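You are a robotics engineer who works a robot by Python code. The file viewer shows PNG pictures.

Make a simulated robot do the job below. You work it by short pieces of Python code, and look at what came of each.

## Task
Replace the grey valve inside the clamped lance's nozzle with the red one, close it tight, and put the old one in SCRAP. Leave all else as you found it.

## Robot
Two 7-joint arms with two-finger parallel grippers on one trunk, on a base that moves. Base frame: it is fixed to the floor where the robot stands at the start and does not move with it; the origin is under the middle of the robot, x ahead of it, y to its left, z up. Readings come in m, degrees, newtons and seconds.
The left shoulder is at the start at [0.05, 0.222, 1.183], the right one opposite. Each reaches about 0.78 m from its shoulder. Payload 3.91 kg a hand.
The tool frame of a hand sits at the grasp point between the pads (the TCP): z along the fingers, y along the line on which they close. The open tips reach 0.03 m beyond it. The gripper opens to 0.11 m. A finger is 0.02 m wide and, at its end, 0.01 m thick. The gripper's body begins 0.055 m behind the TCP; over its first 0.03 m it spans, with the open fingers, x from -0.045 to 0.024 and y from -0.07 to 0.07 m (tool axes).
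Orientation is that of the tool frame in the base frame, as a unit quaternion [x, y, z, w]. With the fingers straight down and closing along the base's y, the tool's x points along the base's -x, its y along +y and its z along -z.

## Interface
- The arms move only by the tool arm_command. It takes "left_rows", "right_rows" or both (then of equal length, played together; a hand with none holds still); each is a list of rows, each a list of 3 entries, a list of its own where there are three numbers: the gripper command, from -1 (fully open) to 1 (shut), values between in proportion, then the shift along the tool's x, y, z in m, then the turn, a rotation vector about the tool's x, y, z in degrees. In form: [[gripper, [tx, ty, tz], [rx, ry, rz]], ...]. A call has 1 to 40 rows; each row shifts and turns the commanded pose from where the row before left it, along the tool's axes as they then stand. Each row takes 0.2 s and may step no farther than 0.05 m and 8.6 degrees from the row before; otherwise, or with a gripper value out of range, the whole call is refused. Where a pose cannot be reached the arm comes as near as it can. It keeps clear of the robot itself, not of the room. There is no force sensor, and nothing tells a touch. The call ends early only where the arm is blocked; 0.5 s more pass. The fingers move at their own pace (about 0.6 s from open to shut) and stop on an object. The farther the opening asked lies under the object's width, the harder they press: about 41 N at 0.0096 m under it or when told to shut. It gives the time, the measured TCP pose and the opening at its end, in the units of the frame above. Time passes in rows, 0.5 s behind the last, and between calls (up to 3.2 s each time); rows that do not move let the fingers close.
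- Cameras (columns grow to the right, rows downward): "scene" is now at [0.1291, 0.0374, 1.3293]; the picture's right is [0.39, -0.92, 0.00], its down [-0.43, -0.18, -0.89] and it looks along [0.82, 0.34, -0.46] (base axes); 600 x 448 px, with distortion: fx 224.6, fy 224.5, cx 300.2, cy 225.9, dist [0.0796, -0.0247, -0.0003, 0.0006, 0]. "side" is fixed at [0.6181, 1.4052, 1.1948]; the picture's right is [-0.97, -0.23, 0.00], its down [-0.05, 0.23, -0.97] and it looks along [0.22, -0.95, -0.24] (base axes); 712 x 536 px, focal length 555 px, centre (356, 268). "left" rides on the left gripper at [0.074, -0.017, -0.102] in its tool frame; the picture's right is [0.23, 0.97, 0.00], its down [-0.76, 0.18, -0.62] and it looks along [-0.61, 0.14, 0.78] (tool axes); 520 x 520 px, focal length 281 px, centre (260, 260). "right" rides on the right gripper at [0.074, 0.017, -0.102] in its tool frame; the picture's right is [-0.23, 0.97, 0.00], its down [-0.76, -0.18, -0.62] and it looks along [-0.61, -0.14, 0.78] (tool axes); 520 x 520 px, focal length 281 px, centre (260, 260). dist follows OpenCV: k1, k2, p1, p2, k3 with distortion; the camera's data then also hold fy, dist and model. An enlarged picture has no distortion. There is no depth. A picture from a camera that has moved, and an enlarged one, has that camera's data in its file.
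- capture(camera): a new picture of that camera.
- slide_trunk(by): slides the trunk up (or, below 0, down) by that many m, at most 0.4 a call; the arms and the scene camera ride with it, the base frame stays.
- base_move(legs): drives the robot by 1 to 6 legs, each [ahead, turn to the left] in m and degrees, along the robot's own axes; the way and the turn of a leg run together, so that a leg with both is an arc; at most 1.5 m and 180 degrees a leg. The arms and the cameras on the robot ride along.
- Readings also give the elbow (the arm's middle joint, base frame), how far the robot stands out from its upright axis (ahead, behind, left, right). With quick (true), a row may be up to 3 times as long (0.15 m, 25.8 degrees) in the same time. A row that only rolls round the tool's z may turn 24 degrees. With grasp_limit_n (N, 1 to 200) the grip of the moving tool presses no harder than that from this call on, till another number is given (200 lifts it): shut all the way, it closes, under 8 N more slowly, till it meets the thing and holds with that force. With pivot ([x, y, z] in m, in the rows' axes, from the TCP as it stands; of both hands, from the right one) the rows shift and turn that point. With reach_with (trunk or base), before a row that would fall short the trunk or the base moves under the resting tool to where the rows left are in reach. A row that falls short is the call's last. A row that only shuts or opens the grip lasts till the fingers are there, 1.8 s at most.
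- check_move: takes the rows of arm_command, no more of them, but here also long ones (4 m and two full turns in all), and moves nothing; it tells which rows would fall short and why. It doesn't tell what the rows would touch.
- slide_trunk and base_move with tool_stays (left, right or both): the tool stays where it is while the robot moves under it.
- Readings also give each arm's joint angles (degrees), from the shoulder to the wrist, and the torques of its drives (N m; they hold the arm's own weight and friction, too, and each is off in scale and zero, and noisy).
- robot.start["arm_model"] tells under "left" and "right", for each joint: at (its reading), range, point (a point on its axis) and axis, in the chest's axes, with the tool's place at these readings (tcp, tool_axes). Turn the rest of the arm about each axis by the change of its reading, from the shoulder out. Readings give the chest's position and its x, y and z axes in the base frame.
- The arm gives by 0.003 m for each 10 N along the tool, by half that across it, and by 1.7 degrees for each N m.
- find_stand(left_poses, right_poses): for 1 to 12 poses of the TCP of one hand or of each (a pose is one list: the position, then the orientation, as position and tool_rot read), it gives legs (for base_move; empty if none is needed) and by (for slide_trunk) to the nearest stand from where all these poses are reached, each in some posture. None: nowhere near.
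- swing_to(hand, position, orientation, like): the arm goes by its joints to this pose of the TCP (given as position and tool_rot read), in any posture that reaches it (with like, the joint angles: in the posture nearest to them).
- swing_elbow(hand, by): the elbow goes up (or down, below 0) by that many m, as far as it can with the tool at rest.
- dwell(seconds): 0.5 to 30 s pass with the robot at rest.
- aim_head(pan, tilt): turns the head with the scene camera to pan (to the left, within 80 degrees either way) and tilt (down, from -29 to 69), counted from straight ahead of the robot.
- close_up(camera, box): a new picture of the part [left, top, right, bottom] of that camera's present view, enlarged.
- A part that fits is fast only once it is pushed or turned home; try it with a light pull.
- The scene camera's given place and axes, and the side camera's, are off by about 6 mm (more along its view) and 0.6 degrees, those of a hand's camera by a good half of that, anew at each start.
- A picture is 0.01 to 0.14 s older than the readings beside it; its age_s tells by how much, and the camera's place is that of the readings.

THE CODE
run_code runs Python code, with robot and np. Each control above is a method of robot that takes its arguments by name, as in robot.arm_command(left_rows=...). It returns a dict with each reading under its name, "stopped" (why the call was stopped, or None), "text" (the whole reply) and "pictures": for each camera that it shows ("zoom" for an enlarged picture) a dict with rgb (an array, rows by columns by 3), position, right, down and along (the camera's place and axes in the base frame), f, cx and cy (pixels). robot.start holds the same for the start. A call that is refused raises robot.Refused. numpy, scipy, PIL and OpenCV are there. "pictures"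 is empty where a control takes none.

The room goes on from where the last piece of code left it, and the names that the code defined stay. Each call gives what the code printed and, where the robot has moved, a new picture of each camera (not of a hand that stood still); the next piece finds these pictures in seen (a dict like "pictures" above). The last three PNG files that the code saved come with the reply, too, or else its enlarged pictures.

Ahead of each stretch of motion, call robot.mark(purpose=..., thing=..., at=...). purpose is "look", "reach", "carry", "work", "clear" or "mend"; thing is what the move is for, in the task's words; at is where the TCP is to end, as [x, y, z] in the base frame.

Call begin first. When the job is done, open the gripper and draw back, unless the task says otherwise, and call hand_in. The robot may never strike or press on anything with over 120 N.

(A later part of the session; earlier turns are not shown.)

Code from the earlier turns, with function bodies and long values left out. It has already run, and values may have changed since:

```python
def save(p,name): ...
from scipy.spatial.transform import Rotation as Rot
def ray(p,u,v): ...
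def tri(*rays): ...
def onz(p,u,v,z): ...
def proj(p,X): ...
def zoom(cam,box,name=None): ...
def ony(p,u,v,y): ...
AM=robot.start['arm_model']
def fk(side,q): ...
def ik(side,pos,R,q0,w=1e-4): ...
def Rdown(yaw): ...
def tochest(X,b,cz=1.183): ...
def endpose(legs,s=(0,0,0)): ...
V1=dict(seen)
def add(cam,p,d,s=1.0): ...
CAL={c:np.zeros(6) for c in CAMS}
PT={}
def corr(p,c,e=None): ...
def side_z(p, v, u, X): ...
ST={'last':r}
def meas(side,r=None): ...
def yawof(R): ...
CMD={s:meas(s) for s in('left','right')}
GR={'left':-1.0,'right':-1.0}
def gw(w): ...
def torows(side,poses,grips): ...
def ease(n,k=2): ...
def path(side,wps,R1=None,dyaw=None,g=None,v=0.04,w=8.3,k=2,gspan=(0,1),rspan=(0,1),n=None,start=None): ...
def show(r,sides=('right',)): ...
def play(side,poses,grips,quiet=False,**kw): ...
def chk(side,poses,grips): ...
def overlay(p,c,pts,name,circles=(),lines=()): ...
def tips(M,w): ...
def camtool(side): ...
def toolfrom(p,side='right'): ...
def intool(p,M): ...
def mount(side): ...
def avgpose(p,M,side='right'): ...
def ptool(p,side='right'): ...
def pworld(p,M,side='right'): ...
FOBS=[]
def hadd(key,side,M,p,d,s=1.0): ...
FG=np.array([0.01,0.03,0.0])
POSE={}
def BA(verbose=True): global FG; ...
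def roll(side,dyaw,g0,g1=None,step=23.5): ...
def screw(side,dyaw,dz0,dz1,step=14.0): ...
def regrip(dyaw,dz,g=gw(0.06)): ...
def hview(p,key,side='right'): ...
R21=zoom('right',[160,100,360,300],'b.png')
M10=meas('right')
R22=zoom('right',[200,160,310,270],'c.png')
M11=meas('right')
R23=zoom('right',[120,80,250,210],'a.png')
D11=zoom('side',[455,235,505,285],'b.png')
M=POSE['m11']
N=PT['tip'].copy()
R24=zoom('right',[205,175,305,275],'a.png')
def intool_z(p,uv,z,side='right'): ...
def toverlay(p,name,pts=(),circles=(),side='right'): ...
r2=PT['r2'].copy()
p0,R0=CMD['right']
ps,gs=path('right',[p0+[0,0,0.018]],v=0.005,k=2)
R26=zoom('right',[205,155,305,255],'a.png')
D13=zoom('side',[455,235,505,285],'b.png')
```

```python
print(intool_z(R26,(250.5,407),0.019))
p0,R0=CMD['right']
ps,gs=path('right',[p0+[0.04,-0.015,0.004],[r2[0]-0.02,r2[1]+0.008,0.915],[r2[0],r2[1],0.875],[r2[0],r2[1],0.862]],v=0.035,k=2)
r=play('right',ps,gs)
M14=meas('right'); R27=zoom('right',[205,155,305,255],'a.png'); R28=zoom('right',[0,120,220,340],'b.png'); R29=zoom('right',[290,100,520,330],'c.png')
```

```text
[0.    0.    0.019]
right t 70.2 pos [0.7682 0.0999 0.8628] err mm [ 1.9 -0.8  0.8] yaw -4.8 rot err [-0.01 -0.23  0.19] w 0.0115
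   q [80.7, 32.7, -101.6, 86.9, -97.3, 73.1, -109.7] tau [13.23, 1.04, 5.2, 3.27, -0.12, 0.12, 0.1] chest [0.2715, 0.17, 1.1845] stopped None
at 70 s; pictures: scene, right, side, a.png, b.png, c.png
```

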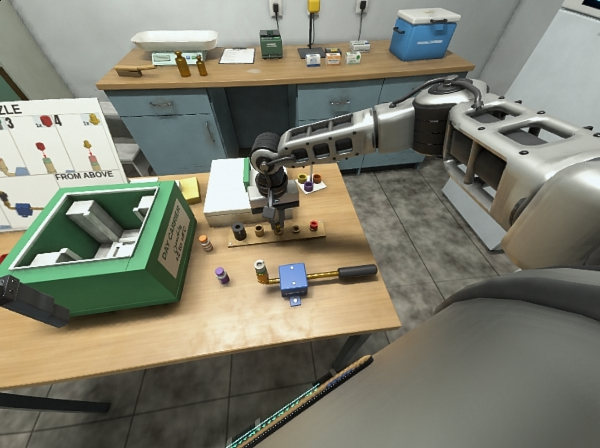

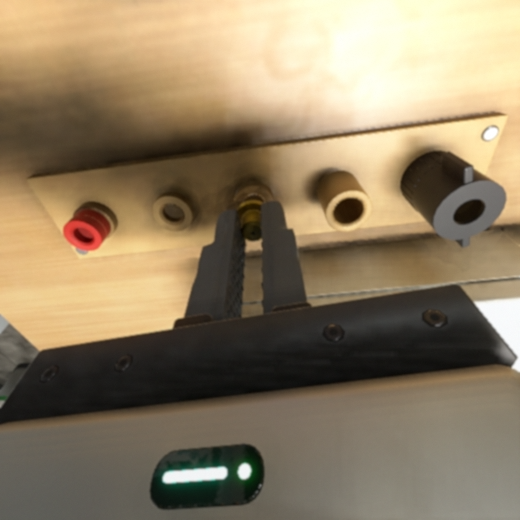

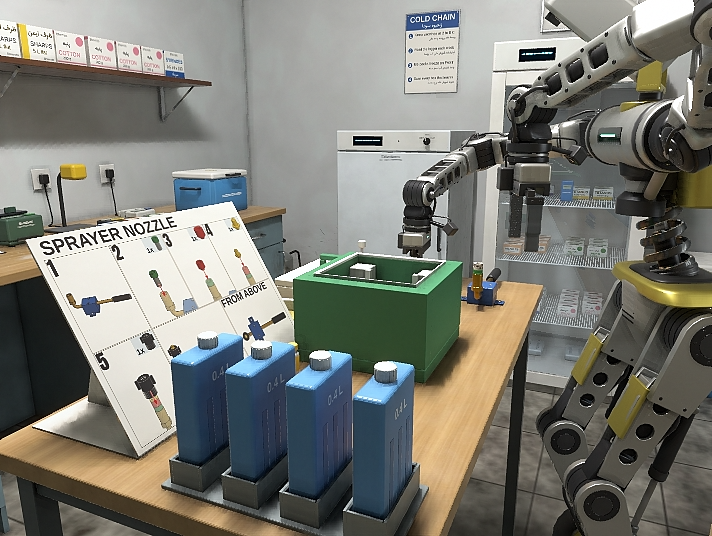

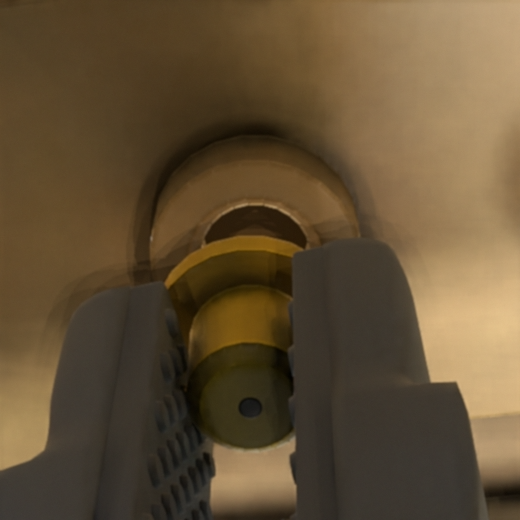

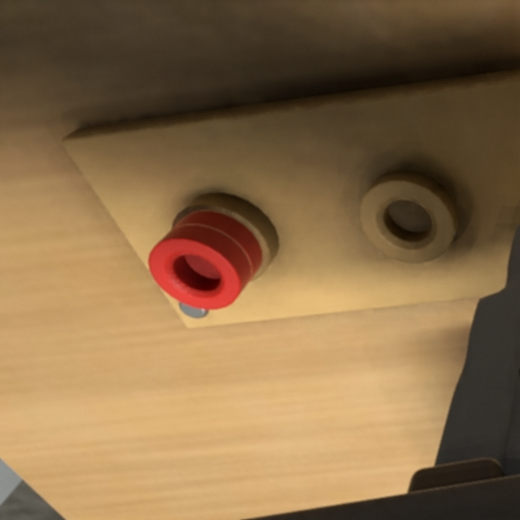

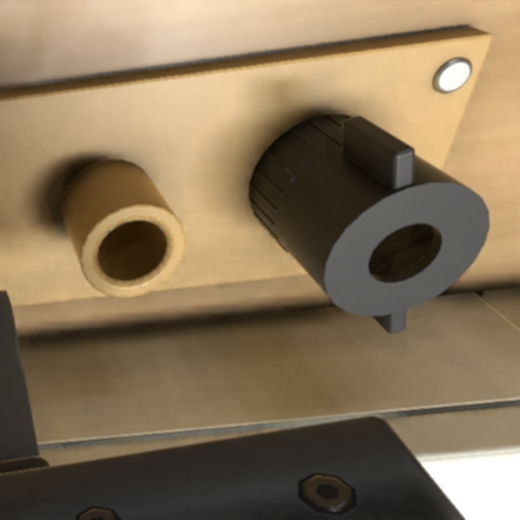

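```python
hadd('m14','right',M14,R28,dict(r3=(407.5,219),red=(197,271.5)),1.5)
hadd('m14','right',M14,R29,dict(cup=(133,250),rs1=(452.5,75.5),captop=(405,252)),1.5)
hadd('m10','right',M10,R21,dict(captop=(243.5,286)),1.5)
BA()
M=POSE['m14']; r2=PT['r2']; print(M[0],'ring in tool',M[1].T@(r2-M[0]),'ring-TCP',r2-M[0],'tilt',M[1][:,2])
overlay(hview(R27,'m14'),'right',[r2],'a.png',circles=[(r2,0.0115),(r2,0.007),(r2-[0,0,0.006],0.0115)])
```

```text
res (0, 'scene', 'cup') [0.3 2.6]
cost 49.205010437489726 355 FG [0.0096 0.0301 0.0008]
scene [-9.9  2.7 -8.7] [-0.72 -0.25 -0.19] [1.5 1.6 1.6]
side [0.7 2.  0.8] [-0.1   0.09 -0.04] [4.3 4.5 4.1]
right [ 3.7 -2.4 -1.4] [-0.11  0.08  0.23] [0.2 0.5 0.7]
left [ 0. -0. -0.] [0. 0. 0.] [3. 3. 3.]
bs [0.6503 0.0972 0.8063] [0.2 0.3 0.9]
captop [0.7845 0.2009 0.8481] [0.6 0.4 1.1]
cs1 [0.5905 0.1087 0.8444] [0.2 0.2 0.8]
cs2 [0.6279 0.1016 0.8441] [0.2 0.2 0.8]
cup [0.7757 0.1501 0.8341] [0.4 0.3 1. ]
fs [0.5679 0.113  0.8069] [0.3 0.3 0.9]
r2 [0.7664 0.1006 0.8129] [0.4 0.4 1. ]
r3 [0.7568 0.0518 0.8129] [0.4 0.4 1. ]
red [0.7473 0.003  0.8273] [0.4 0.5 1. ]
rs1 [0.7692 0.2305 0.8079] [0.4 0.3 1. ]
rs2 [ 0.7644 -0.0235  0.8085] [0.6 0.7 1.2]
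tip [0.6214 0.1689 0.9242] [0.2 0.2 0.7]
[0.7673 0.1004 0.8625] ring in tool [0.0011 0.0002 0.0496] ring-TCP [-0.0009  0.0002 -0.0496] tilt [ 0.0032 -0.0002 -1.    ]
at 70 s; pictures: a.png
```

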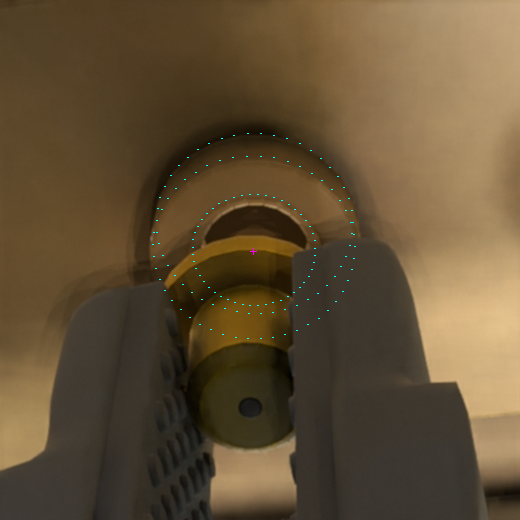

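```python
CMD['right']=(M[0].copy(),CMD['right'][1])
ps,gs=path('right',[[r2[0]-0.0001,r2[1],0.856],[r2[0]-0.0001,r2[1],0.8476]],v=0.004,k=1)
r=play('right',ps,gs)
M15=meas('right'); R30=zoom('right',[205,155,305,255]); R31=zoom('right',[0,120,220,340]); R32=zoom('right',[290,100,520,330])
toverlay(R30,'a.png',circles=[([0,0,0.0348],0.0115),([0,0,0.0408],0.0115)])
S4=zoom('scene',[255,210,305,250],'b.png')
```

```text
right t 71.4 pos [0.7661 0.1004 0.8491] err mm [-0.2 -0.2  1.5] yaw -4.8 rot err [-0.01 -0.23  0.19] w 0.0115
   q [79.3, 32.1, -102.1, 85.9, -98.2, 71.7, -109.8] tau [11.49, -0.31, 4.56, 2.61, -0.08, -0.12, -0.02] chest [0.2711, 0.17, 1.1846] stopped None
at 71 s; pictures: scene, right, side, a.png, b.png
```

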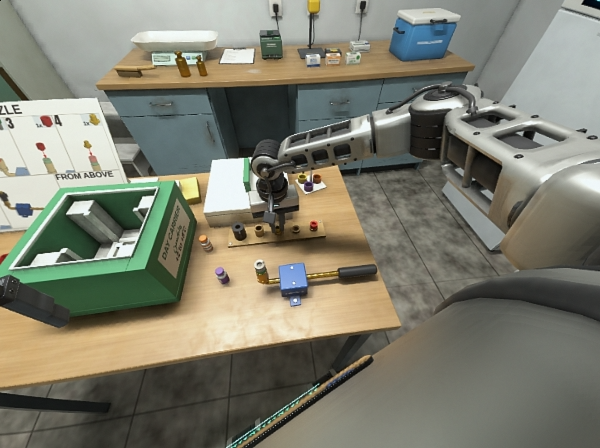

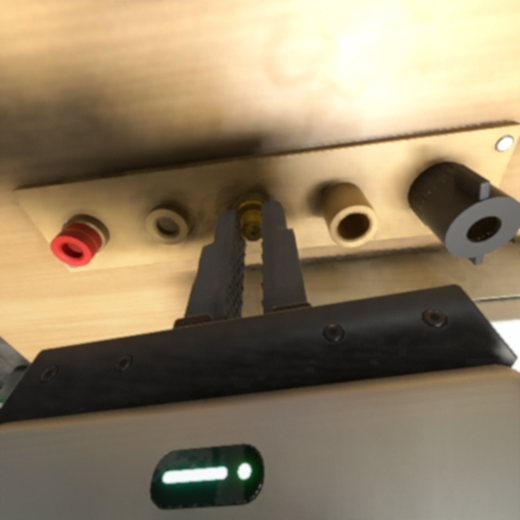

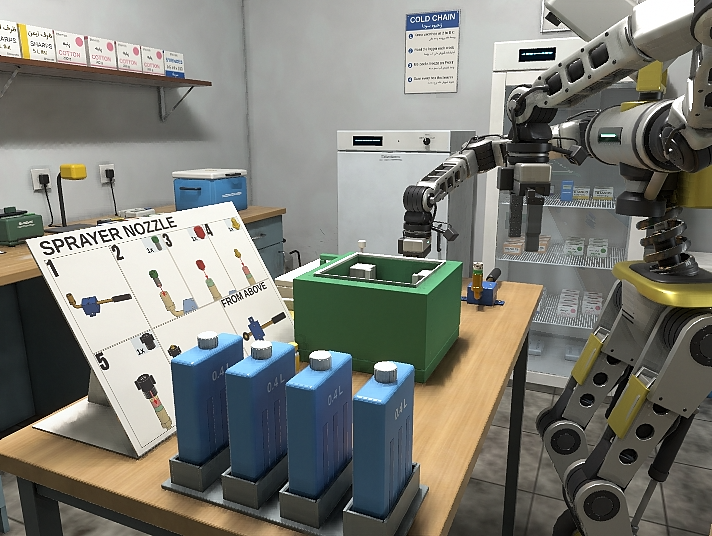

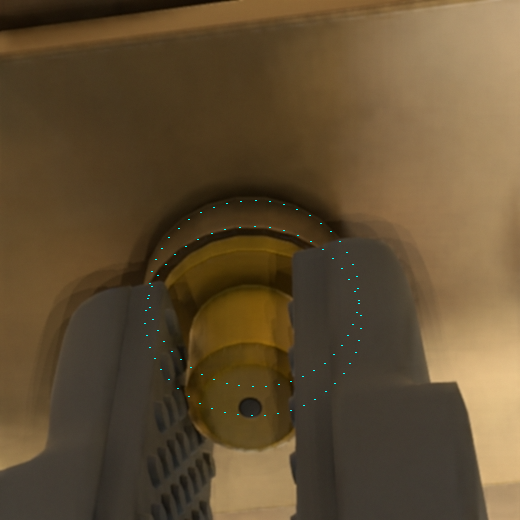

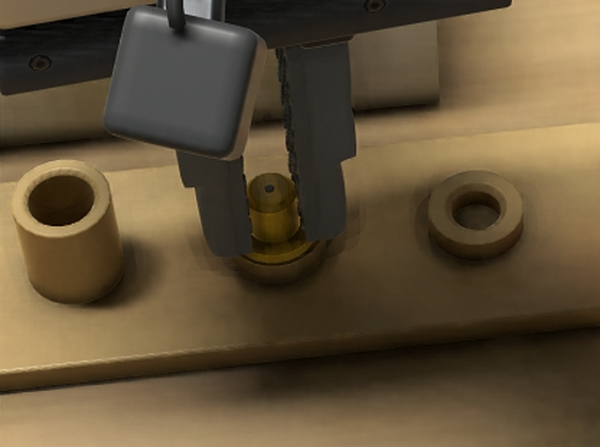

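```python
TIPREST=CMD['right']; TIPRESTM=M15
robot.mark(purpose='clear',thing="the yellow tip",at=[r2[0],r2[1],0.875])
p0,R0=CMD['right']
ps,gs=[(p0,R0)],[gw(0.024)]; GR['right']=gw(0.024)
a,b=path('right',[p0+[0,0,0.024]],v=0.012,k=1)
r=play('right',ps+a,gs+b,quiet=True)
M16=meas('right'); R33=zoom('right',[205,155,305,255],'a.png')
RED=PT['red'].copy()
robot.mark(purpose='reach',thing="the red valve",at=[RED[0],RED[1],0.8455])
ps,gs=path('right',[[0.757,0.052,0.884],[RED[0],RED[1],0.876]],g=gw(0.034),v=0.03,k=1)
r=play('right',ps,gs)
M17=meas('right'); R34=zoom('right',[205,155,305,255],'b.png'); R35=zoom('right',[290,100,520,330],'c.png')
cp=np.array(r['chest position']); CA=np.array(r['chest axes'])
def toch(X): return CA@(np.array(X)-cp)
def fromch(X): return np.array(X)@CA+cp
rng=np.random.default_rng(0); rg=np.array(AM['left']['range']); qL=np.array(r['left_joint angles'])
for yaw in (9,-45,-90):
    sols=[]
    for i in range(40):
        q,e=ik('left',toch([N[0],N[1],1.02]),CA@Rdown(yaw),rng.uniform(rg[:,0],rg[:,1]),w=1e-5)
        if e<2e-3: sols.append(q)
    sols.sort(key=lambda q:np.abs(q-qL).sum())
    print(yaw)
    for q in sols[:8]: print('  ',q.round(0),fromch(fk('left',q)[1][3]).round(2))
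```

```text
right t 74.7 pos [0.7463 0.0048 0.8758] err mm [-1.   1.8 -0.2] yaw -5.3 rot err [ 0.1  -0.23 -0.27] w 0.0338
   q [81.9, 51.1, -101.8, 99.9, -98.5, 72.9, -114.9] tau [11.22, 1.72, 5.31, 2.86, -0.07, 0.1, 0.1] chest [0.2714, 0.17, 1.1845] stopped None
9
   [ 90.   5. -85. 100.  91. -94.  94.] [0.58 0.45 1.19]
   [ 97.   5. -92. 100.  97. -87.  94.] [0.58 0.45 1.22]
   [102.   5. -97. 100. 101. -82.  93.] [0.57 0.45 1.25]
   [  80.    3.  -75.  100.   82. -106.   94.] [0.58 0.44 1.14]
   [  71.    0.  -67.  100.   73. -115.   91.] [0.57 0.43 1.09]
   [  71.    0.  -67.  100.   73. -115.   91.] [0.57 0.43 1.09]
   [  71.    0.  -67.  100.   73. -115.   91.] [0.57 0.43 1.09]
   [  71.    0.  -67.  100.   73. -115.   91.] [0.57 0.43 1.09]
-45
   [ 86.   5. -82. 100.  88. -98.  40.] [0.58 0.45 1.17]
   [ 98.   5. -93. 100.  98. -86.  40.] [0.57 0.45 1.23]
   [  71.    0.  -67.  100.   73. -115.   37.] [0.57 0.43 1.09]
   [  71.    0.  -67.  100.   73. -115.   37.] [0.57 0.43 1.09]
   [  71.    0.  -67.  100.   73. -115.   37.] [0.57 0.43 1.09]
   [  71.    0.  -67.  100.   73. -115.   37.] [0.57 0.43 1.09]
   [ 123.   -2. -117.  100.  123.  -61.   30.] [0.54 0.41 1.34]
   [  82.    4.  -77.  100.  -96.  103. -140.] [0.58 0.45 1.15]
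-90
   [ 92.   5. -87. 100.  92. -93.  -5.] [0.58 0.45 1.19]
   [101.   5. -96. 100. 100. -83.  -6.] [0.57 0.45 1.24]
   [  71.    0.  -67.  100.   73. -115.   -8.] [0.57 0.43 1.09]
   [  71.    0.  -67.  100.   73. -115.   -8.] [0.57 0.43 1.09]
   [  71.    0.  -67.  100.   73. -115.   -8.] [0.57 0.43 1.09]
   [ 114.    2. -108.  100.  112.  -70.  -10.] [0.56 0.44 1.3 ]
   [ 121.   -1. -115.  100.  120.  -63.  -14.] [0.54 0.42 1.33]
   [ 149.  -23. -142.  100.   -5.   43.  128.] [0.45 0.3  1.41]
at 75 s; pictures: scene, right, side, a.png, b.png, c.png
```

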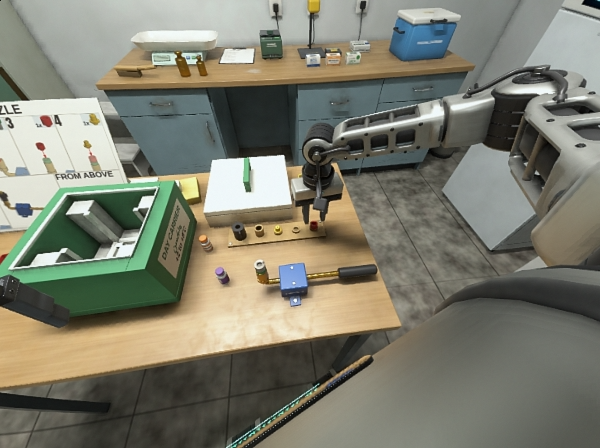

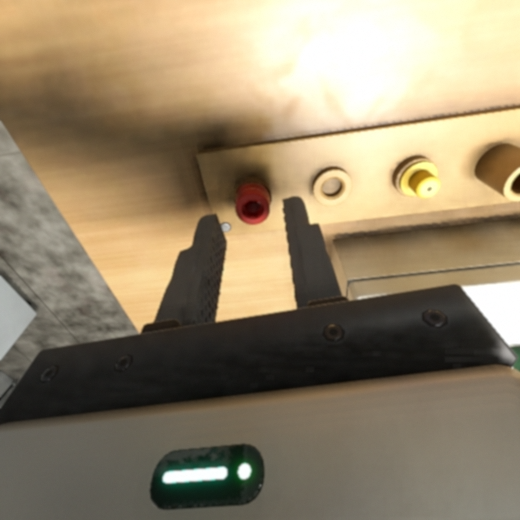

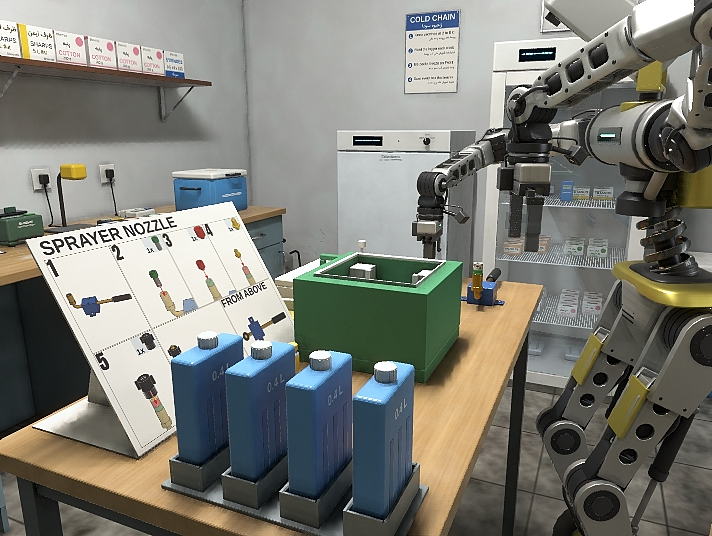

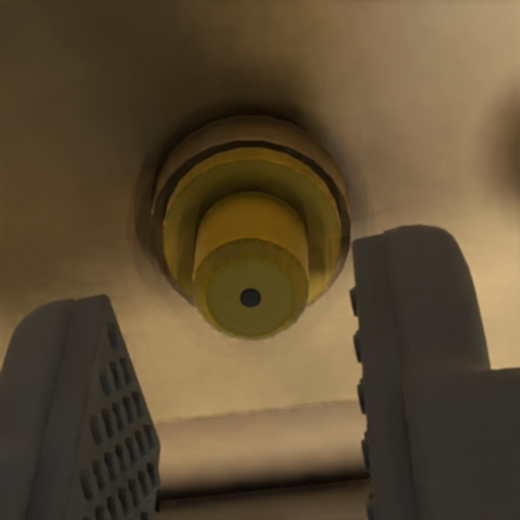

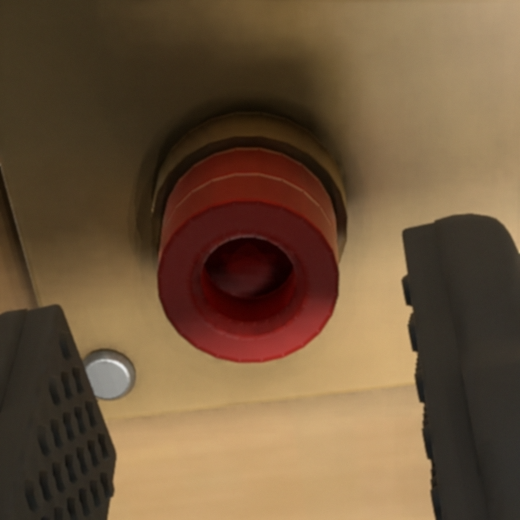

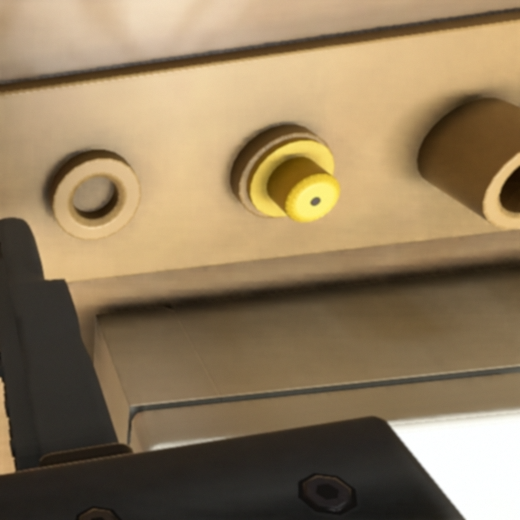

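```python
def simswing(q0,q1,side='left'):
    for u in np.linspace(0,1,11):
        q=q0+(q1-q0)*u; T,pts=fk(side,q)
        P=lambda v:fromch((T@np.r_[v,1])[:3])
        cor=[P([sx,sy,z]) for sx in(-0.045,0.024) for sy in(-0.075,0.075) for z in(-0.055,)]+[P([0,sy*0.065,0.03]) for sy in(-1,1)]+[P([0.1,-0.02,-0.1])]
        print(round(u,1),'tcp',P([0,0,0]).round(3),'z-axis',(T[:3,2]@CA).round(2),'lowest',round(min(c[2] for c in cor),3),'elbow',fromch(pts[3]).round(2),'wrist',fromch(pts[5]).round(2))
for yaw in (-5,):
    q1,e=ik('left',toch([N[0],N[1],1.0]),CA@Rdown(yaw),np.array([92,5,-87,100,92,-92,80.]),w=1e-4); print(q1.round(0),e)
    simswing(qL,q1)
ps,gs=path('left',[[N[0],N[1],1.0]],R1=Rdown(-5),v=0.04)
chk('left',ps,gs)
```

```text
[ 90.   5. -89. 100.  90. -91.  80.] 1.4935824809553532e-06
0.0 tcp [0.551 0.461 1.042] z-axis [ 0. -0. -1.] lowest 1.012 elbow [0.35 0.64 1.34] wrist [0.55 0.46 1.23]
0.1 tcp [0.555 0.512 1.049] z-axis [ 0.08 -0.08 -0.99] lowest 1.012 elbow [0.3  0.67 1.3 ] wrist [0.54 0.53 1.24]
0.2 tcp [0.556 0.54  1.038] z-axis [ 0.14 -0.2  -0.97] lowest 0.994 elbow [0.26 0.69 1.25] wrist [0.53 0.58 1.22]
0.3 tcp [0.563 0.539 1.017] z-axis [ 0.18 -0.33 -0.93] lowest 0.965 elbow [0.26 0.69 1.19] wrist [0.53 0.6  1.19]
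0.4 tcp [0.58  0.51  0.994] z-axis [ 0.17 -0.47 -0.86] lowest 0.939 elbow [0.28 0.69 1.13] wrist [0.55 0.6  1.16]
0.5 tcp [0.604 0.456 0.982] z-axis [ 0.12 -0.58 -0.8 ] lowest 0.924 elbow [0.32 0.68 1.08] wrist [0.58 0.57 1.13]
0.6 tcp [0.626 0.387 0.981] z-axis [ 0.02 -0.63 -0.77] lowest 0.923 elbow [0.38 0.65 1.06] wrist [0.62 0.51 1.13]
0.7 tcp [0.636 0.314 0.99 ] z-axis [-0.08 -0.6  -0.79] lowest 0.932 elbow [0.45 0.61 1.06] wrist [0.65 0.43 1.14]
0.8 tcp [0.634 0.247 0.999] z-axis [-0.15 -0.48 -0.87] lowest 0.945 elbow [0.51 0.57 1.08] wrist [0.66 0.34 1.16]
0.9 tcp [0.625 0.197 1.002] z-axis [-0.13 -0.27 -0.95] lowest 0.957 elbow [0.55 0.51 1.13] wrist [0.65 0.25 1.18]
1.0 tcp [0.621 0.169 1.   ] z-axis [-0.  0. -1.] lowest 0.97 elbow [0.58 0.45 1.19] wrist [0.62 0.17 1.19]
left hand would fall short: row 6, 7, 8, 9, 10 (row 6: joint 1, 2 at its end (1 is at the shoulder); short by 0.039 m and 2.0 degrees; another posture of the arm reaches the last pose; with reach_with the robot looks for a place from which the rows are in reach)
at 75 s; pictures: scene, side
```

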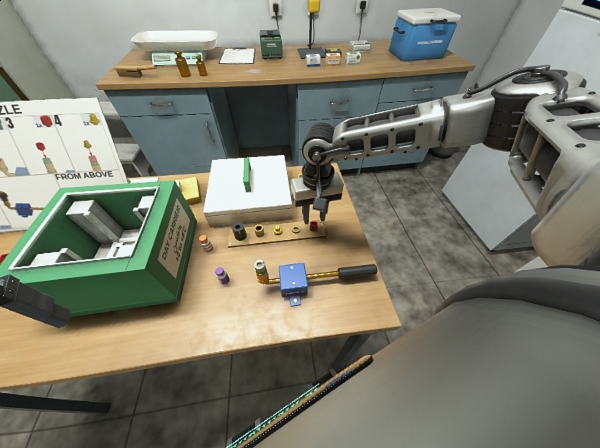

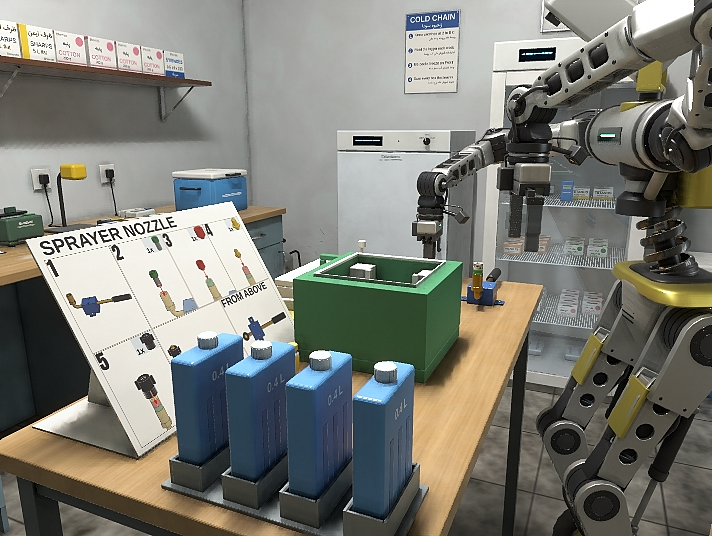

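```python
sdc=corr(seen['side'],'side'); scc=corr(V1['scene'],'scene')
print('carrier top corners',tri(ray(sdc,462,262),ray(scc,143,268)),tri(ray(sdc,427,292),ray(scc,2,262)))
print(onz(corr(V1['left'],'left'),151,167,0.8),onz(corr(V1['left'],'left'),302,249,0.8), onz(sdc,425,383,0.8))
for X in ([0.605,0.185,1.07],):
    q1,e=ik('left',toch(X),CA@Rdown(-5),np.array([92,5,-87,100,92,-92,80.]),w=1e-4); print(q1.round(0),e)
    simswing(qL,q1)
```

```text
carrier top corners (array([0.6513, 0.3537, 0.9512]), [np.float64(0.00027376429702078537), np.float64(0.0002737642970207286)]) (array([0.7094, 0.5553, 0.9569]), [np.float64(0.016254921568467976), np.float64(0.016254921568467678)])
[0.6524 0.3556 0.8   ] [0.6921 0.5878 0.8   ] [0.6936 0.5774 0.8   ]
[ 97.   8. -82. 104.  99. -97.  82.] 3.2391522333957157e-06
0.0 tcp [0.551 0.461 1.042] z-axis [ 0. -0. -1.] lowest 1.012 elbow [0.35 0.64 1.34] wrist [0.55 0.46 1.23]
0.1 tcp [0.554 0.509 1.055] z-axis [ 0.08 -0.08 -0.99] lowest 1.018 elbow [0.3  0.67 1.31] wrist [0.54 0.52 1.24]
0.2 tcp [0.554 0.534 1.052] z-axis [ 0.14 -0.2  -0.97] lowest 1.007 elbow [0.26 0.69 1.25] wrist [0.53 0.57 1.24]
0.3 tcp [0.561 0.532 1.039] z-axis [ 0.19 -0.34 -0.92] lowest 0.987 elbow [0.25 0.69 1.19] wrist [0.53 0.6  1.21]
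0.4 tcp [0.578 0.505 1.027] z-axis [ 0.19 -0.48 -0.86] lowest 0.97 elbow [0.28 0.69 1.14] wrist [0.54 0.6  1.19]
0.5 tcp [0.601 0.457 1.023] z-axis [ 0.14 -0.59 -0.8 ] lowest 0.964 elbow [0.32 0.68 1.09] wrist [0.57 0.57 1.17]
0.6 tcp [0.62  0.394 1.031] z-axis [ 0.04 -0.64 -0.77] lowest 0.971 elbow [0.38 0.66 1.07] wrist [0.61 0.52 1.18]
0.7 tcp [0.629 0.327 1.047] z-axis [-0.06 -0.61 -0.79] lowest 0.987 elbow [0.45 0.62 1.08] wrist [0.64 0.44 1.2 ]
0.8 tcp [0.625 0.264 1.061] z-axis [-0.13 -0.49 -0.86] lowest 1.006 elbow [0.51 0.58 1.11] wrist [0.65 0.36 1.23]
0.9 tcp [0.614 0.215 1.069] z-axis [-0.12 -0.28 -0.95] lowest 1.023 elbow [0.55 0.53 1.16] wrist [0.64 0.27 1.25]
1.0 tcp [0.605 0.185 1.07 ] z-axis [ 0. -0. -1.] lowest 1.04 elbow [0.57 0.47 1.22] wrist [0.61 0.18 1.26]
at 75 s; pictures: none, as the robot has not moved
```

```python
X=[0.603,0.185,1.09]
q1,e=ik('left',toch(X),CA@Rdown(-25),np.array([97,8,-82,104,99,-97,62.]),w=1e-4); print(q1.round(0),e)
robot.mark(purpose='reach',thing="the grey valve",at=[N[0],N[1],0.9275])
r=robot.swing_to(hand='left',position=X,orientation=[float(a) for a in Rot.from_matrix(Rdown(-25)).as_quat()],like=[float(a) for a in q1]); ST['last']=r
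CMD['left']=(np.array(X),Rdown(-25)); show(r,('left','right'))
L1=robot.capture(camera='left')['pictures']['left']; ML1=meas('left'); save(L1,'a.png')
```

```text
[ 99.   8. -80. 103. 101. -99.  62.] 1.6290612445614977e-06
left t 79.3 pos [0.603  0.1845 1.0904] err mm [ 0.  -0.5  0.4] yaw -25.0 rot err [ 0.17 -0.27  0.04] w 0.1099
   q [99.2, 8.3, -80.8, 103.6, 101.3, -98.1, 62.5] tau [11.85, 0.7, 5.81, -1.55, 0.12, 0.11, 0.02] chest [0.2714, 0.1698, 1.185] stopped None
right t 79.3 pos [0.7465 0.0046 0.8758] err mm [-0.8  1.6 -0.2] yaw -5.3 rot err [ 0.1  -0.23 -0.27] w 0.0337
   q [83.4, 50.8, -103.9, 99.8, -97.7, 71.8, -114.7] tau [11.76, 1.09, 5.39, 2.94, -0.06, 0.21, 0.0] chest [0.2714, 0.1698, 1.185] stopped None
at 79 s; pictures: scene, left, side, a.png
```

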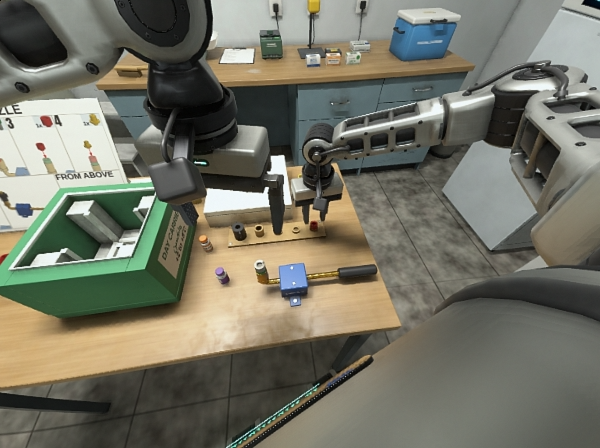

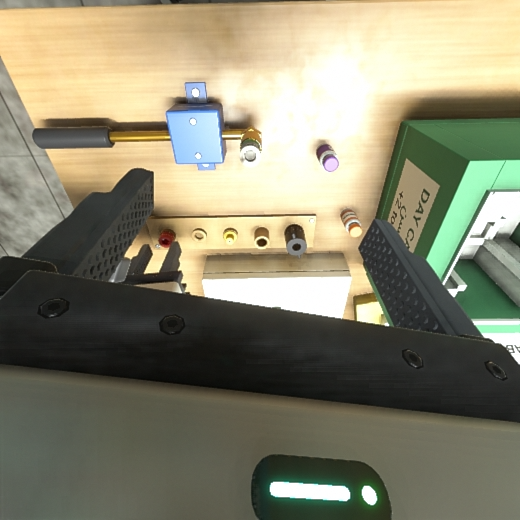

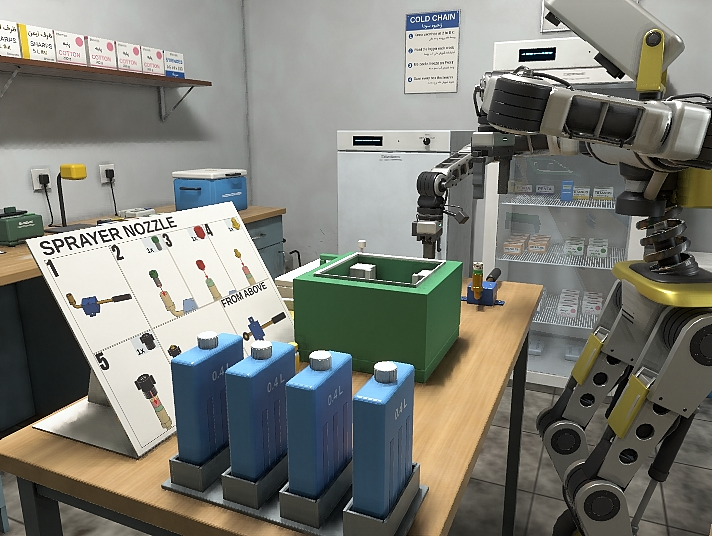

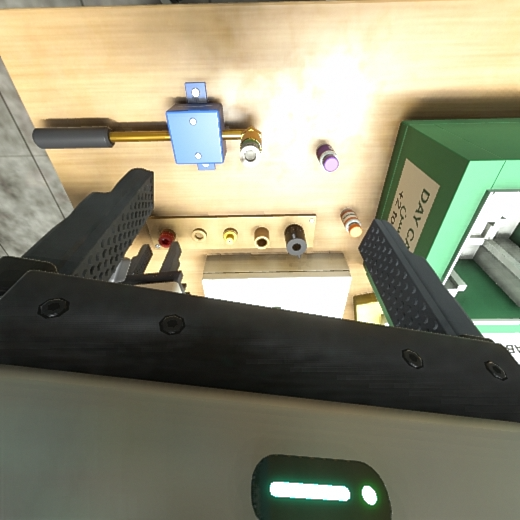

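```python
L2=zoom('left',[140,80,320,260],'a.png'); L3=zoom('left',[330,190,420,280],'b.png')
ps,gs=path('left',[[N[0]-0.002,N[1]+0.002,1.0],[N[0],N[1],0.952]],g=gw(0.036),v=0.035,k=1)
r=play('left',ps,gs); ML2=meas('left')
L4=zoom('left',[200,160,330,290],'c.png')
```

```text
left t 80.9 pos [0.621  0.1698 0.9517] err mm [-0.4  0.9 -0.3] yaw -24.8 rot err [-0.16 -0.2   0.18] w 0.0361
   q [87.1, 5.5, -94.5, 99.9, 86.1, -85.7, 60.5] tau [11.84, -0.76, 5.92, -0.23, -0.02, 0.11, 0.04] chest [0.2716, 0.1699, 1.181] stopped None
at 81 s; pictures: scene, left, side, a.png, b.png, c.png
```

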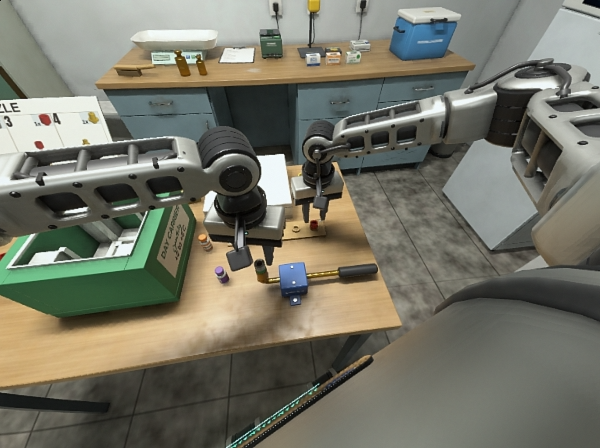

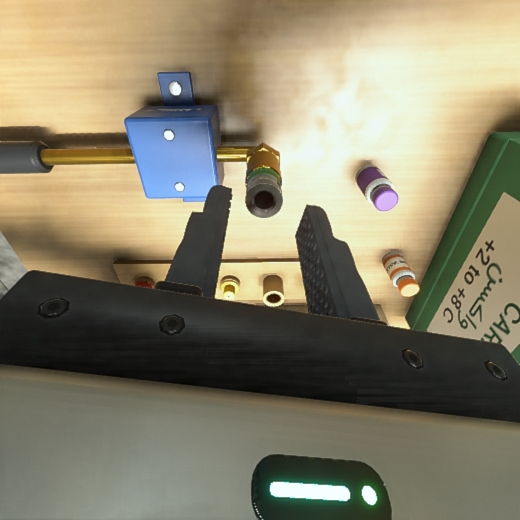

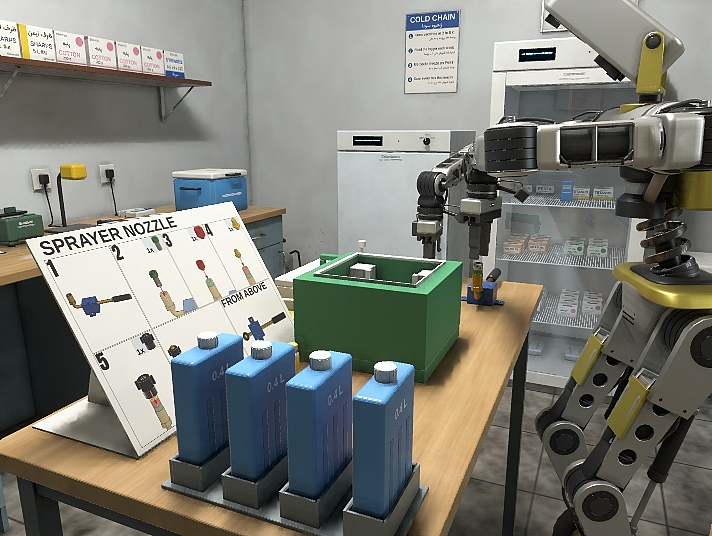

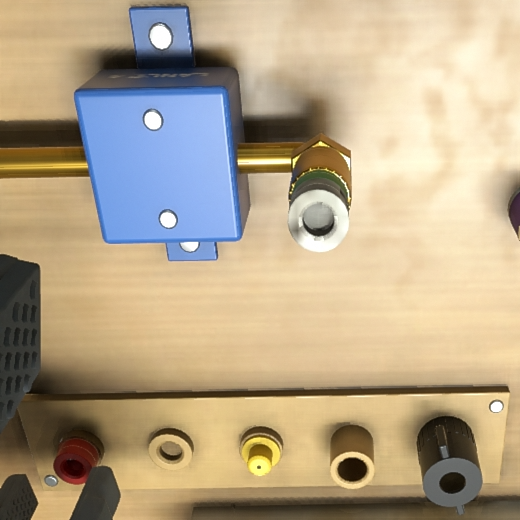

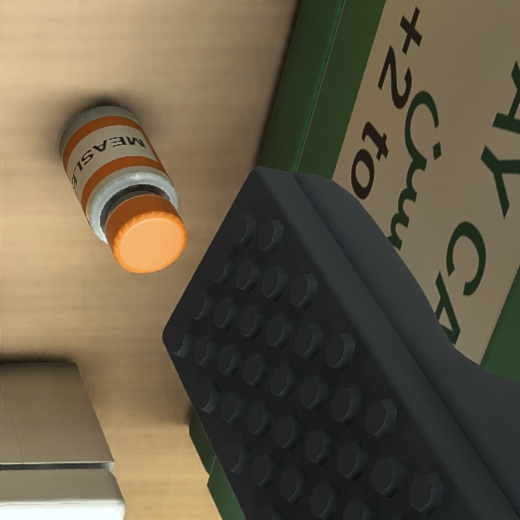

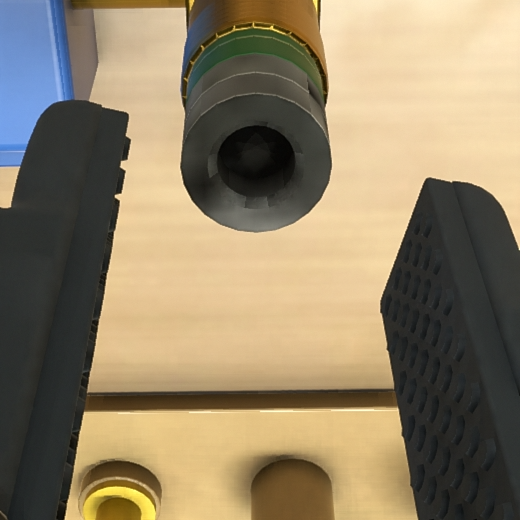

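```python
L5=zoom('left',[120,70,250,200],'a.png')
hadd('l1','left',ML1,L2,dict(fs=(161,35),cs1=(153,119.5),cs2=(168,218),grey=(318.5,220),red=(73,466.5),r3=(171,451.5),cup=(353,469),captop=(452.5,482),rs1=(496.5,406),rs2=(51,481),tip2=(259.5,467)),1.2)
hadd('l2','left',ML2,L4,dict(grey=(256,162)),1.5)
hadd('l2','left',ML2,seen['left'],dict(fs=(175.5,88),cs1=(169,134.5),cs2=(179.5,187),cup=(273.5,297)),0.7)
hadd('m16','right',M16,R33,dict(tip2=(250.5,297.5)),1.5)
hadd('m17','right',M17,R34,dict(red=(248.5,280),rs2=(109,374)),2)
hadd('m17','right',M17,R35,dict(r3=(96,198),tip2=(315.5,201.5)),1.2)
add('side',D13,dict(grey=(338,301)),2)
for p,sx,sy,w,uv in((L3,1,1,0.11,(255,166)),(L3,-1,1,0.11,(162,336)),(L2,1,-1,0.11,(40,263)),(L4,1,1,0.0361,(427,178)),(L4,-1,1,0.0361,(381,302)),(L4,1,-1,0.0361,(130,112))):
    FOBS.append(('left',{k:p[k] for k in('f','cx','cy')},sx,sy,w,uv,2))
BA()
M=POSE['l2']; print(M[0],'grey in tool',M[1].T@(PT['grey']-M[0]),'grey-TCP',PT['grey']-M[0],'tilt',M[1][:,2])
M=POSE['m17']; print(M[0],'red in tool',M[1].T@(PT['red']-M[0]),'red-TCP',PT['red']-M[0],'tilt',M[1][:,2])
D14=zoom('side',[455,235,505,285]); overlay(D14,'side',tips(POSE['l2'],0.0361),'b.png')
```

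```text
res (0, 'scene', 'cup') [0.4 2.8]
  res ('m1', 'bs') [-0.1 -2.2]
cost 58.07223954356185 441 FG [0.0096 0.0299 0.0008]
scene [-10.    2.4  -8.5] [-0.74 -0.25 -0.23] [1.5 1.6 1.5]
side [1.1 2.4 0.9] [-0.08  0.08 -0.03] [4.3 4.4 4.1]
right [ 3.6 -2.3 -1.6] [-0.14  0.1   0.21] [0.2 0.5 0.6]
left [-3.5  1.8  6.3] [0.13 0.03 0.11] [0.4 0.5 0.6]
bs [0.6504 0.0973 0.8065] [0.2 0.3 0.9]
captop [0.7844 0.2008 0.8484] [0.5 0.3 1. ]
cs1 [0.5906 0.1087 0.8446] [0.2 0.2 0.8]
cs2 [0.6279 0.1016 0.8445] [0.2 0.2 0.8]
cup [0.7757 0.1501 0.8341] [0.4 0.3 0.9]
fs [0.5681 0.113  0.807 ] [0.3 0.3 0.9]
grey [0.6213 0.1687 0.9084] [0.3 0.3 0.8]
r2 [0.7664 0.1007 0.8132] [0.4 0.3 0.9]
r3 [0.7568 0.0519 0.8133] [0.3 0.3 0.9]
red [0.7474 0.003  0.8276] [0.4 0.4 0.9]
rs1 [0.7692 0.2305 0.8081] [0.4 0.3 1. ]
rs2 [ 0.7644 -0.0232  0.809 ] [0.5 0.5 1.1]
tip [0.6214 0.1689 0.9244] [0.2 0.2 0.7]
tip2 [0.7662 0.101  0.8306] [0.5 0.3 1.1]
[0.6215 0.1695 0.9522] grey in tool [ 0.     -0.0007  0.0438] grey-TCP [-0.0002 -0.0007 -0.0438] tilt [ 0.0037 -0.0023 -1.    ]
[0.746  0.0041 0.8753] red in tool [-0.0013 -0.001   0.0477] red-TCP [ 0.0013 -0.0011 -0.0477] tilt [ 0.0039  0.002  -1.    ]
at 81 s; pictures: a.png, b.png
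```

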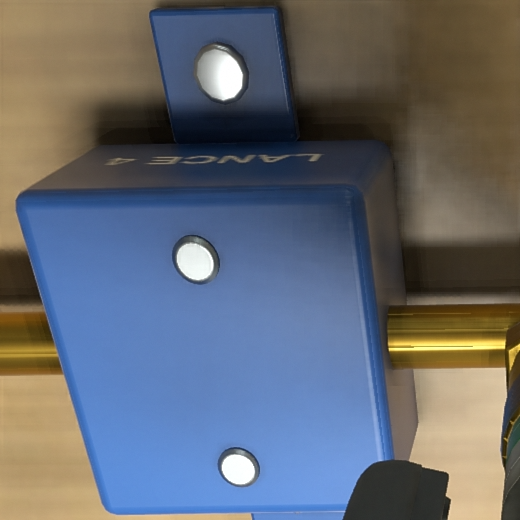

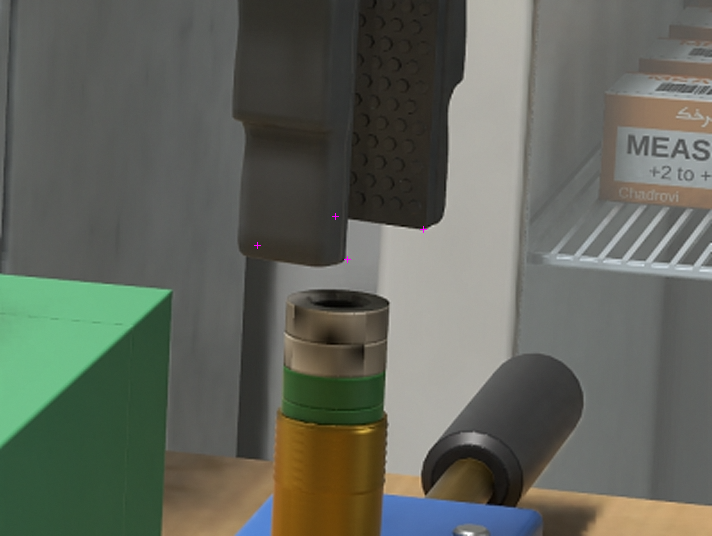

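```python
def play2(L,Rr,**kw):
    (pl,gl),(pr,gr)=L,Rr; n=max(len(pl),len(pr))
    pl=pl+[pl[-1]]*(n-len(pl)); gl=gl+[gl[-1]]*(n-len(gl)); pr=pr+[pr[-1]]*(n-len(pr)); gr=gr+[gr[-1]]*(n-len(gr))
    r=robot.arm_command(left_rows=torows('left',pl,gl),right_rows=torows('right',pr,gr),**kw); ST['last']=r
    CMD['left']=pl[-1];CMD['right']=pr[-1];GR['left']=gl[-1];GR['right']=gr[-1]
    if r['stopped'] or 'short' in r['text']:
        print(r['text'])
        if r['stopped']: CMD['left']=meas('left');CMD['right']=meas('right')
    show(r,('left','right')); return r
N=np.array([0.6214,0.1688,0.9244]); RED=PT['red'].copy()
CMD['left']=(POSE['l2'][0].copy(),Rot.from_rotvec([-0.1,-0.2,0.1],degrees=True).as_matrix()@Rdown(-25))
CMD['right']=(POSE['m17'][0].copy(),Rot.from_rotvec([0.1,-0.15,0],degrees=True).as_matrix()@Rdown(-5))
robot.mark(purpose='reach',thing="the grey valve (left hand) and the red valve (right hand)",at=[N[0],N[1],0.9275])
r=play2(path('left',[[N[0],N[1],0.9275]],R1=Rdown(-25),g=gw(0.030),n=6,k=1),path('right',[[RED[0],RED[1],0.8465]],R1=Rdown(-5),g=gw(0.030),n=6,k=1))
ML3=meas('left'); M18=meas('right')
L6=zoom('left',[215,175,315,275]); toverlay(L6,'a.png',circles=[([0,0,0.0191],0.0105),([0,0,0.033],0.0105)],side='left')
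R36=zoom('right',[205,175,305,275]); toverlay(R36,'b.png',circles=[([0,0,0.0189],0.0105),([0,0,0.033],0.0105)])
D15=zoom('side',[455,235,505,285],'c.png')
```

```text
left t 82.6 pos [0.6214 0.1675 0.9275] err mm [ 0.  -1.3  0. ] yaw -25.0 rot err [-0.04  0.36  0.04] w 0.0302
   q [84.4, 5.0, -96.6, 98.6, 83.8, -84.0, 60.0] tau [12.54, -0.51, 6.12, 0.24, 0.03, -0.01, 0.08] chest [0.2716, 0.1699, 1.181] stopped None
right t 82.6 pos [0.7477 0.0034 0.8474] err mm [0.3 0.4 0.9] yaw -5.0 rot err [ 0.01  0.23 -0.04] w 0.0299
   q [80.5, 49.4, -104.6, 96.8, -99.1, 69.3, -115.7] tau [11.79, 2.41, 5.39, 2.9, -0.04, 0.13, 0.04] chest [0.2716, 0.1699, 1.181] stopped None
at 83 s; pictures: scene, right, left, side, a.png, b.png, c.png
```

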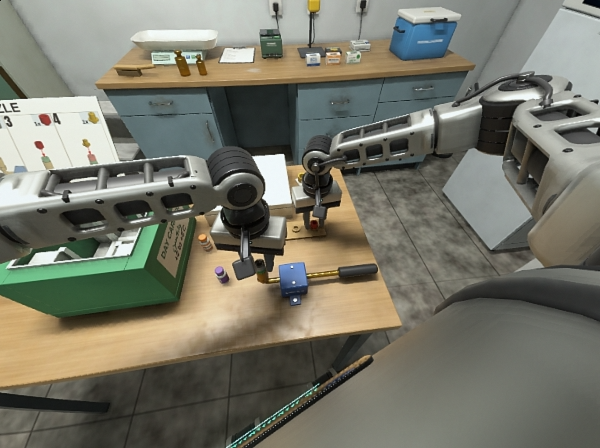

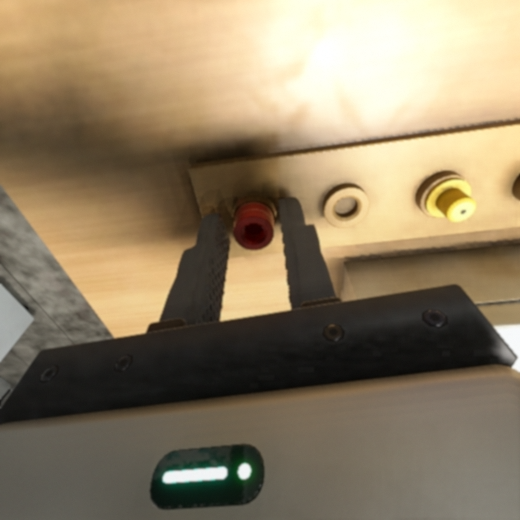

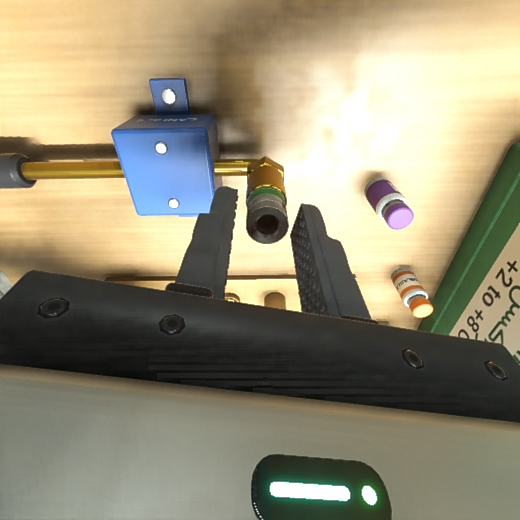

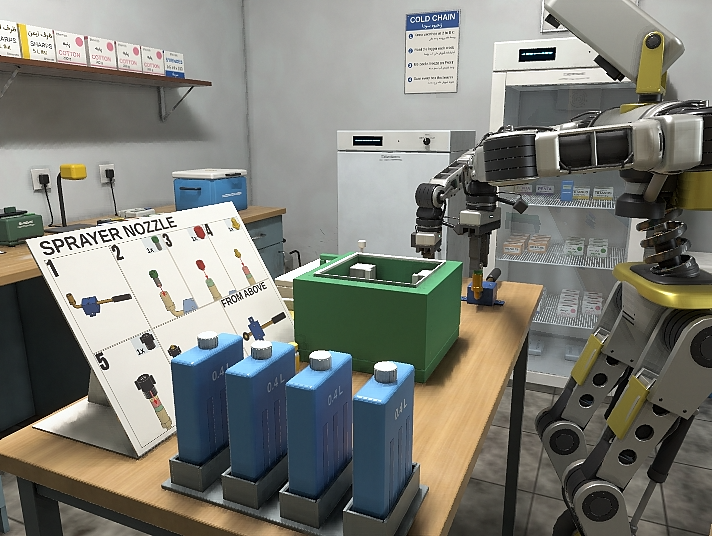

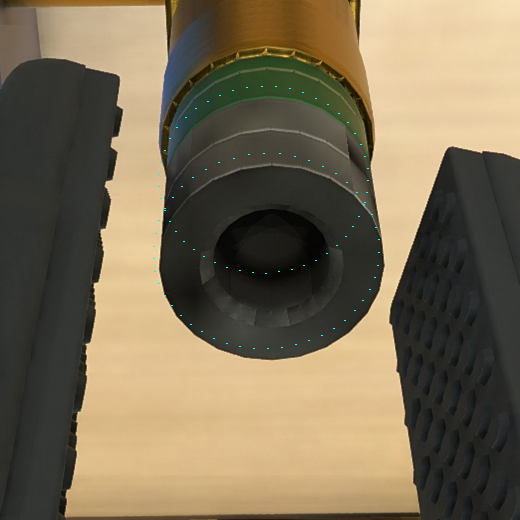

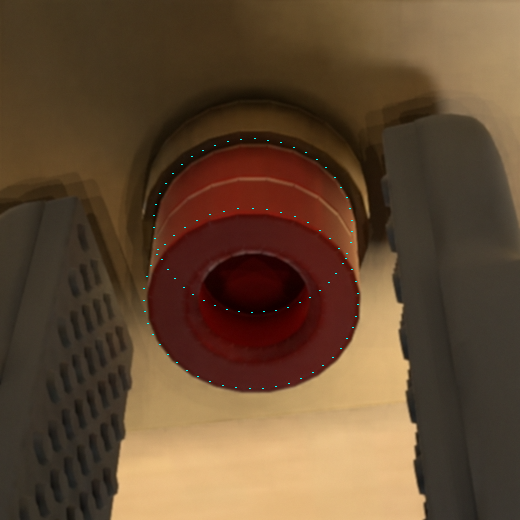

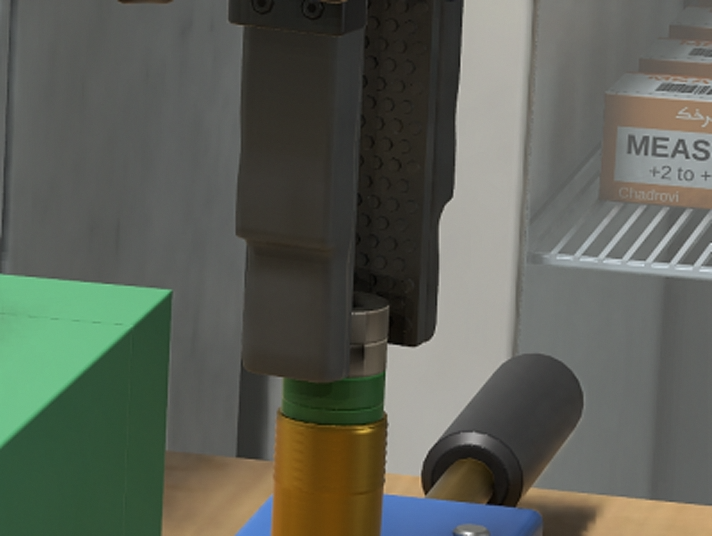

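```python
pl,Rl=CMD['left']; pr,Rr=CMD['right']
pl=pl+Rl@[-0.0003,0.0005,0]
r=play2(([(pl,Rl)],[gw(0.030)]),([(pr,Rr)],[gw(0.030)])) if False else None
r=play2(([(pl,Rl)]*5,[1.0]*5),([(pr,Rr)]*5,[1.0]*5),grasp_limit_n=25)
R37=zoom('right',[205,175,305,275]); M19=meas('right')
robot.mark(purpose='carry',thing="the grey valve out of the nozzle, the red valve to it",at=[N[0],N[1],0.9275])
r=play2(path('left',[pl+[0,0,0.018]],n=6,k=2),path('right',[pr+[0,0,0.018]],n=6,k=2))
L7=zoom('left',[215,155,315,255],'a.png'); ML4=meas('left')
R38=zoom('right',[205,155,305,255]); toverlay(R38,'b.png',circles=[([0,0,0.0189],0.0105),([0,0,0.033],0.0105)]); M20=meas('right')
D16=zoom('side',[455,235,505,285],'c.png')
```

```text
left t 84.2 pos [0.6218 0.168  0.9275] err mm [-0.1 -1.1  0. ] yaw -25.3 rot err [-0.06  0.25 -0.29] w 0.0199
   q [84.4, 5.1, -96.5, 98.5, 83.8, -84.0, 59.5] tau [12.26, -0.63, 6.08, 0.11, 0.04, 0.04, 0.05] chest [0.2717, 0.1698, 1.181] stopped None
right t 84.2 pos [0.7477 0.0034 0.8474] err mm [0.3 0.4 0.9] yaw -5.0 rot err [ 0.01  0.23 -0.04] w 0.0201
   q [80.5, 49.4, -104.6, 96.8, -99.1, 69.3, -115.6] tau [11.84, 1.71, 5.16, 2.91, -0.03, 0.14, 0.02] chest [0.2717, 0.1698, 1.181] stopped None
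left t 85.7 pos [0.6217 0.1693 0.9451] err mm [-0.2  0.2 -0.4] yaw -25.3 rot err [-0.06  0.25 -0.29] w 0.0199
   q [86.0, 5.3, -94.7, 99.1, 85.6, -85.8, 59.6] tau [12.57, -0.59, 6.01, -0.01, 0.08, -0.03, 0.08] chest [0.2717, 0.1698, 1.181] stopped None
right t 85.7 pos [0.7488 0.0017 0.8653] err mm [ 1.4 -1.3  0.8] yaw -5.0 rot err [ 0.01  0.23 -0.04] w 0.0201
   q [82.3, 50.4, -103.7, 98.3, -97.9, 71.5, -115.7] tau [12.02, 1.15, 5.09, 2.63, 0.0, 0.22, -0.09] chest [0.2717, 0.1698, 1.181] stopped None
at 86 s; pictures: scene, right, left, side, a.png, b.png, c.png
```

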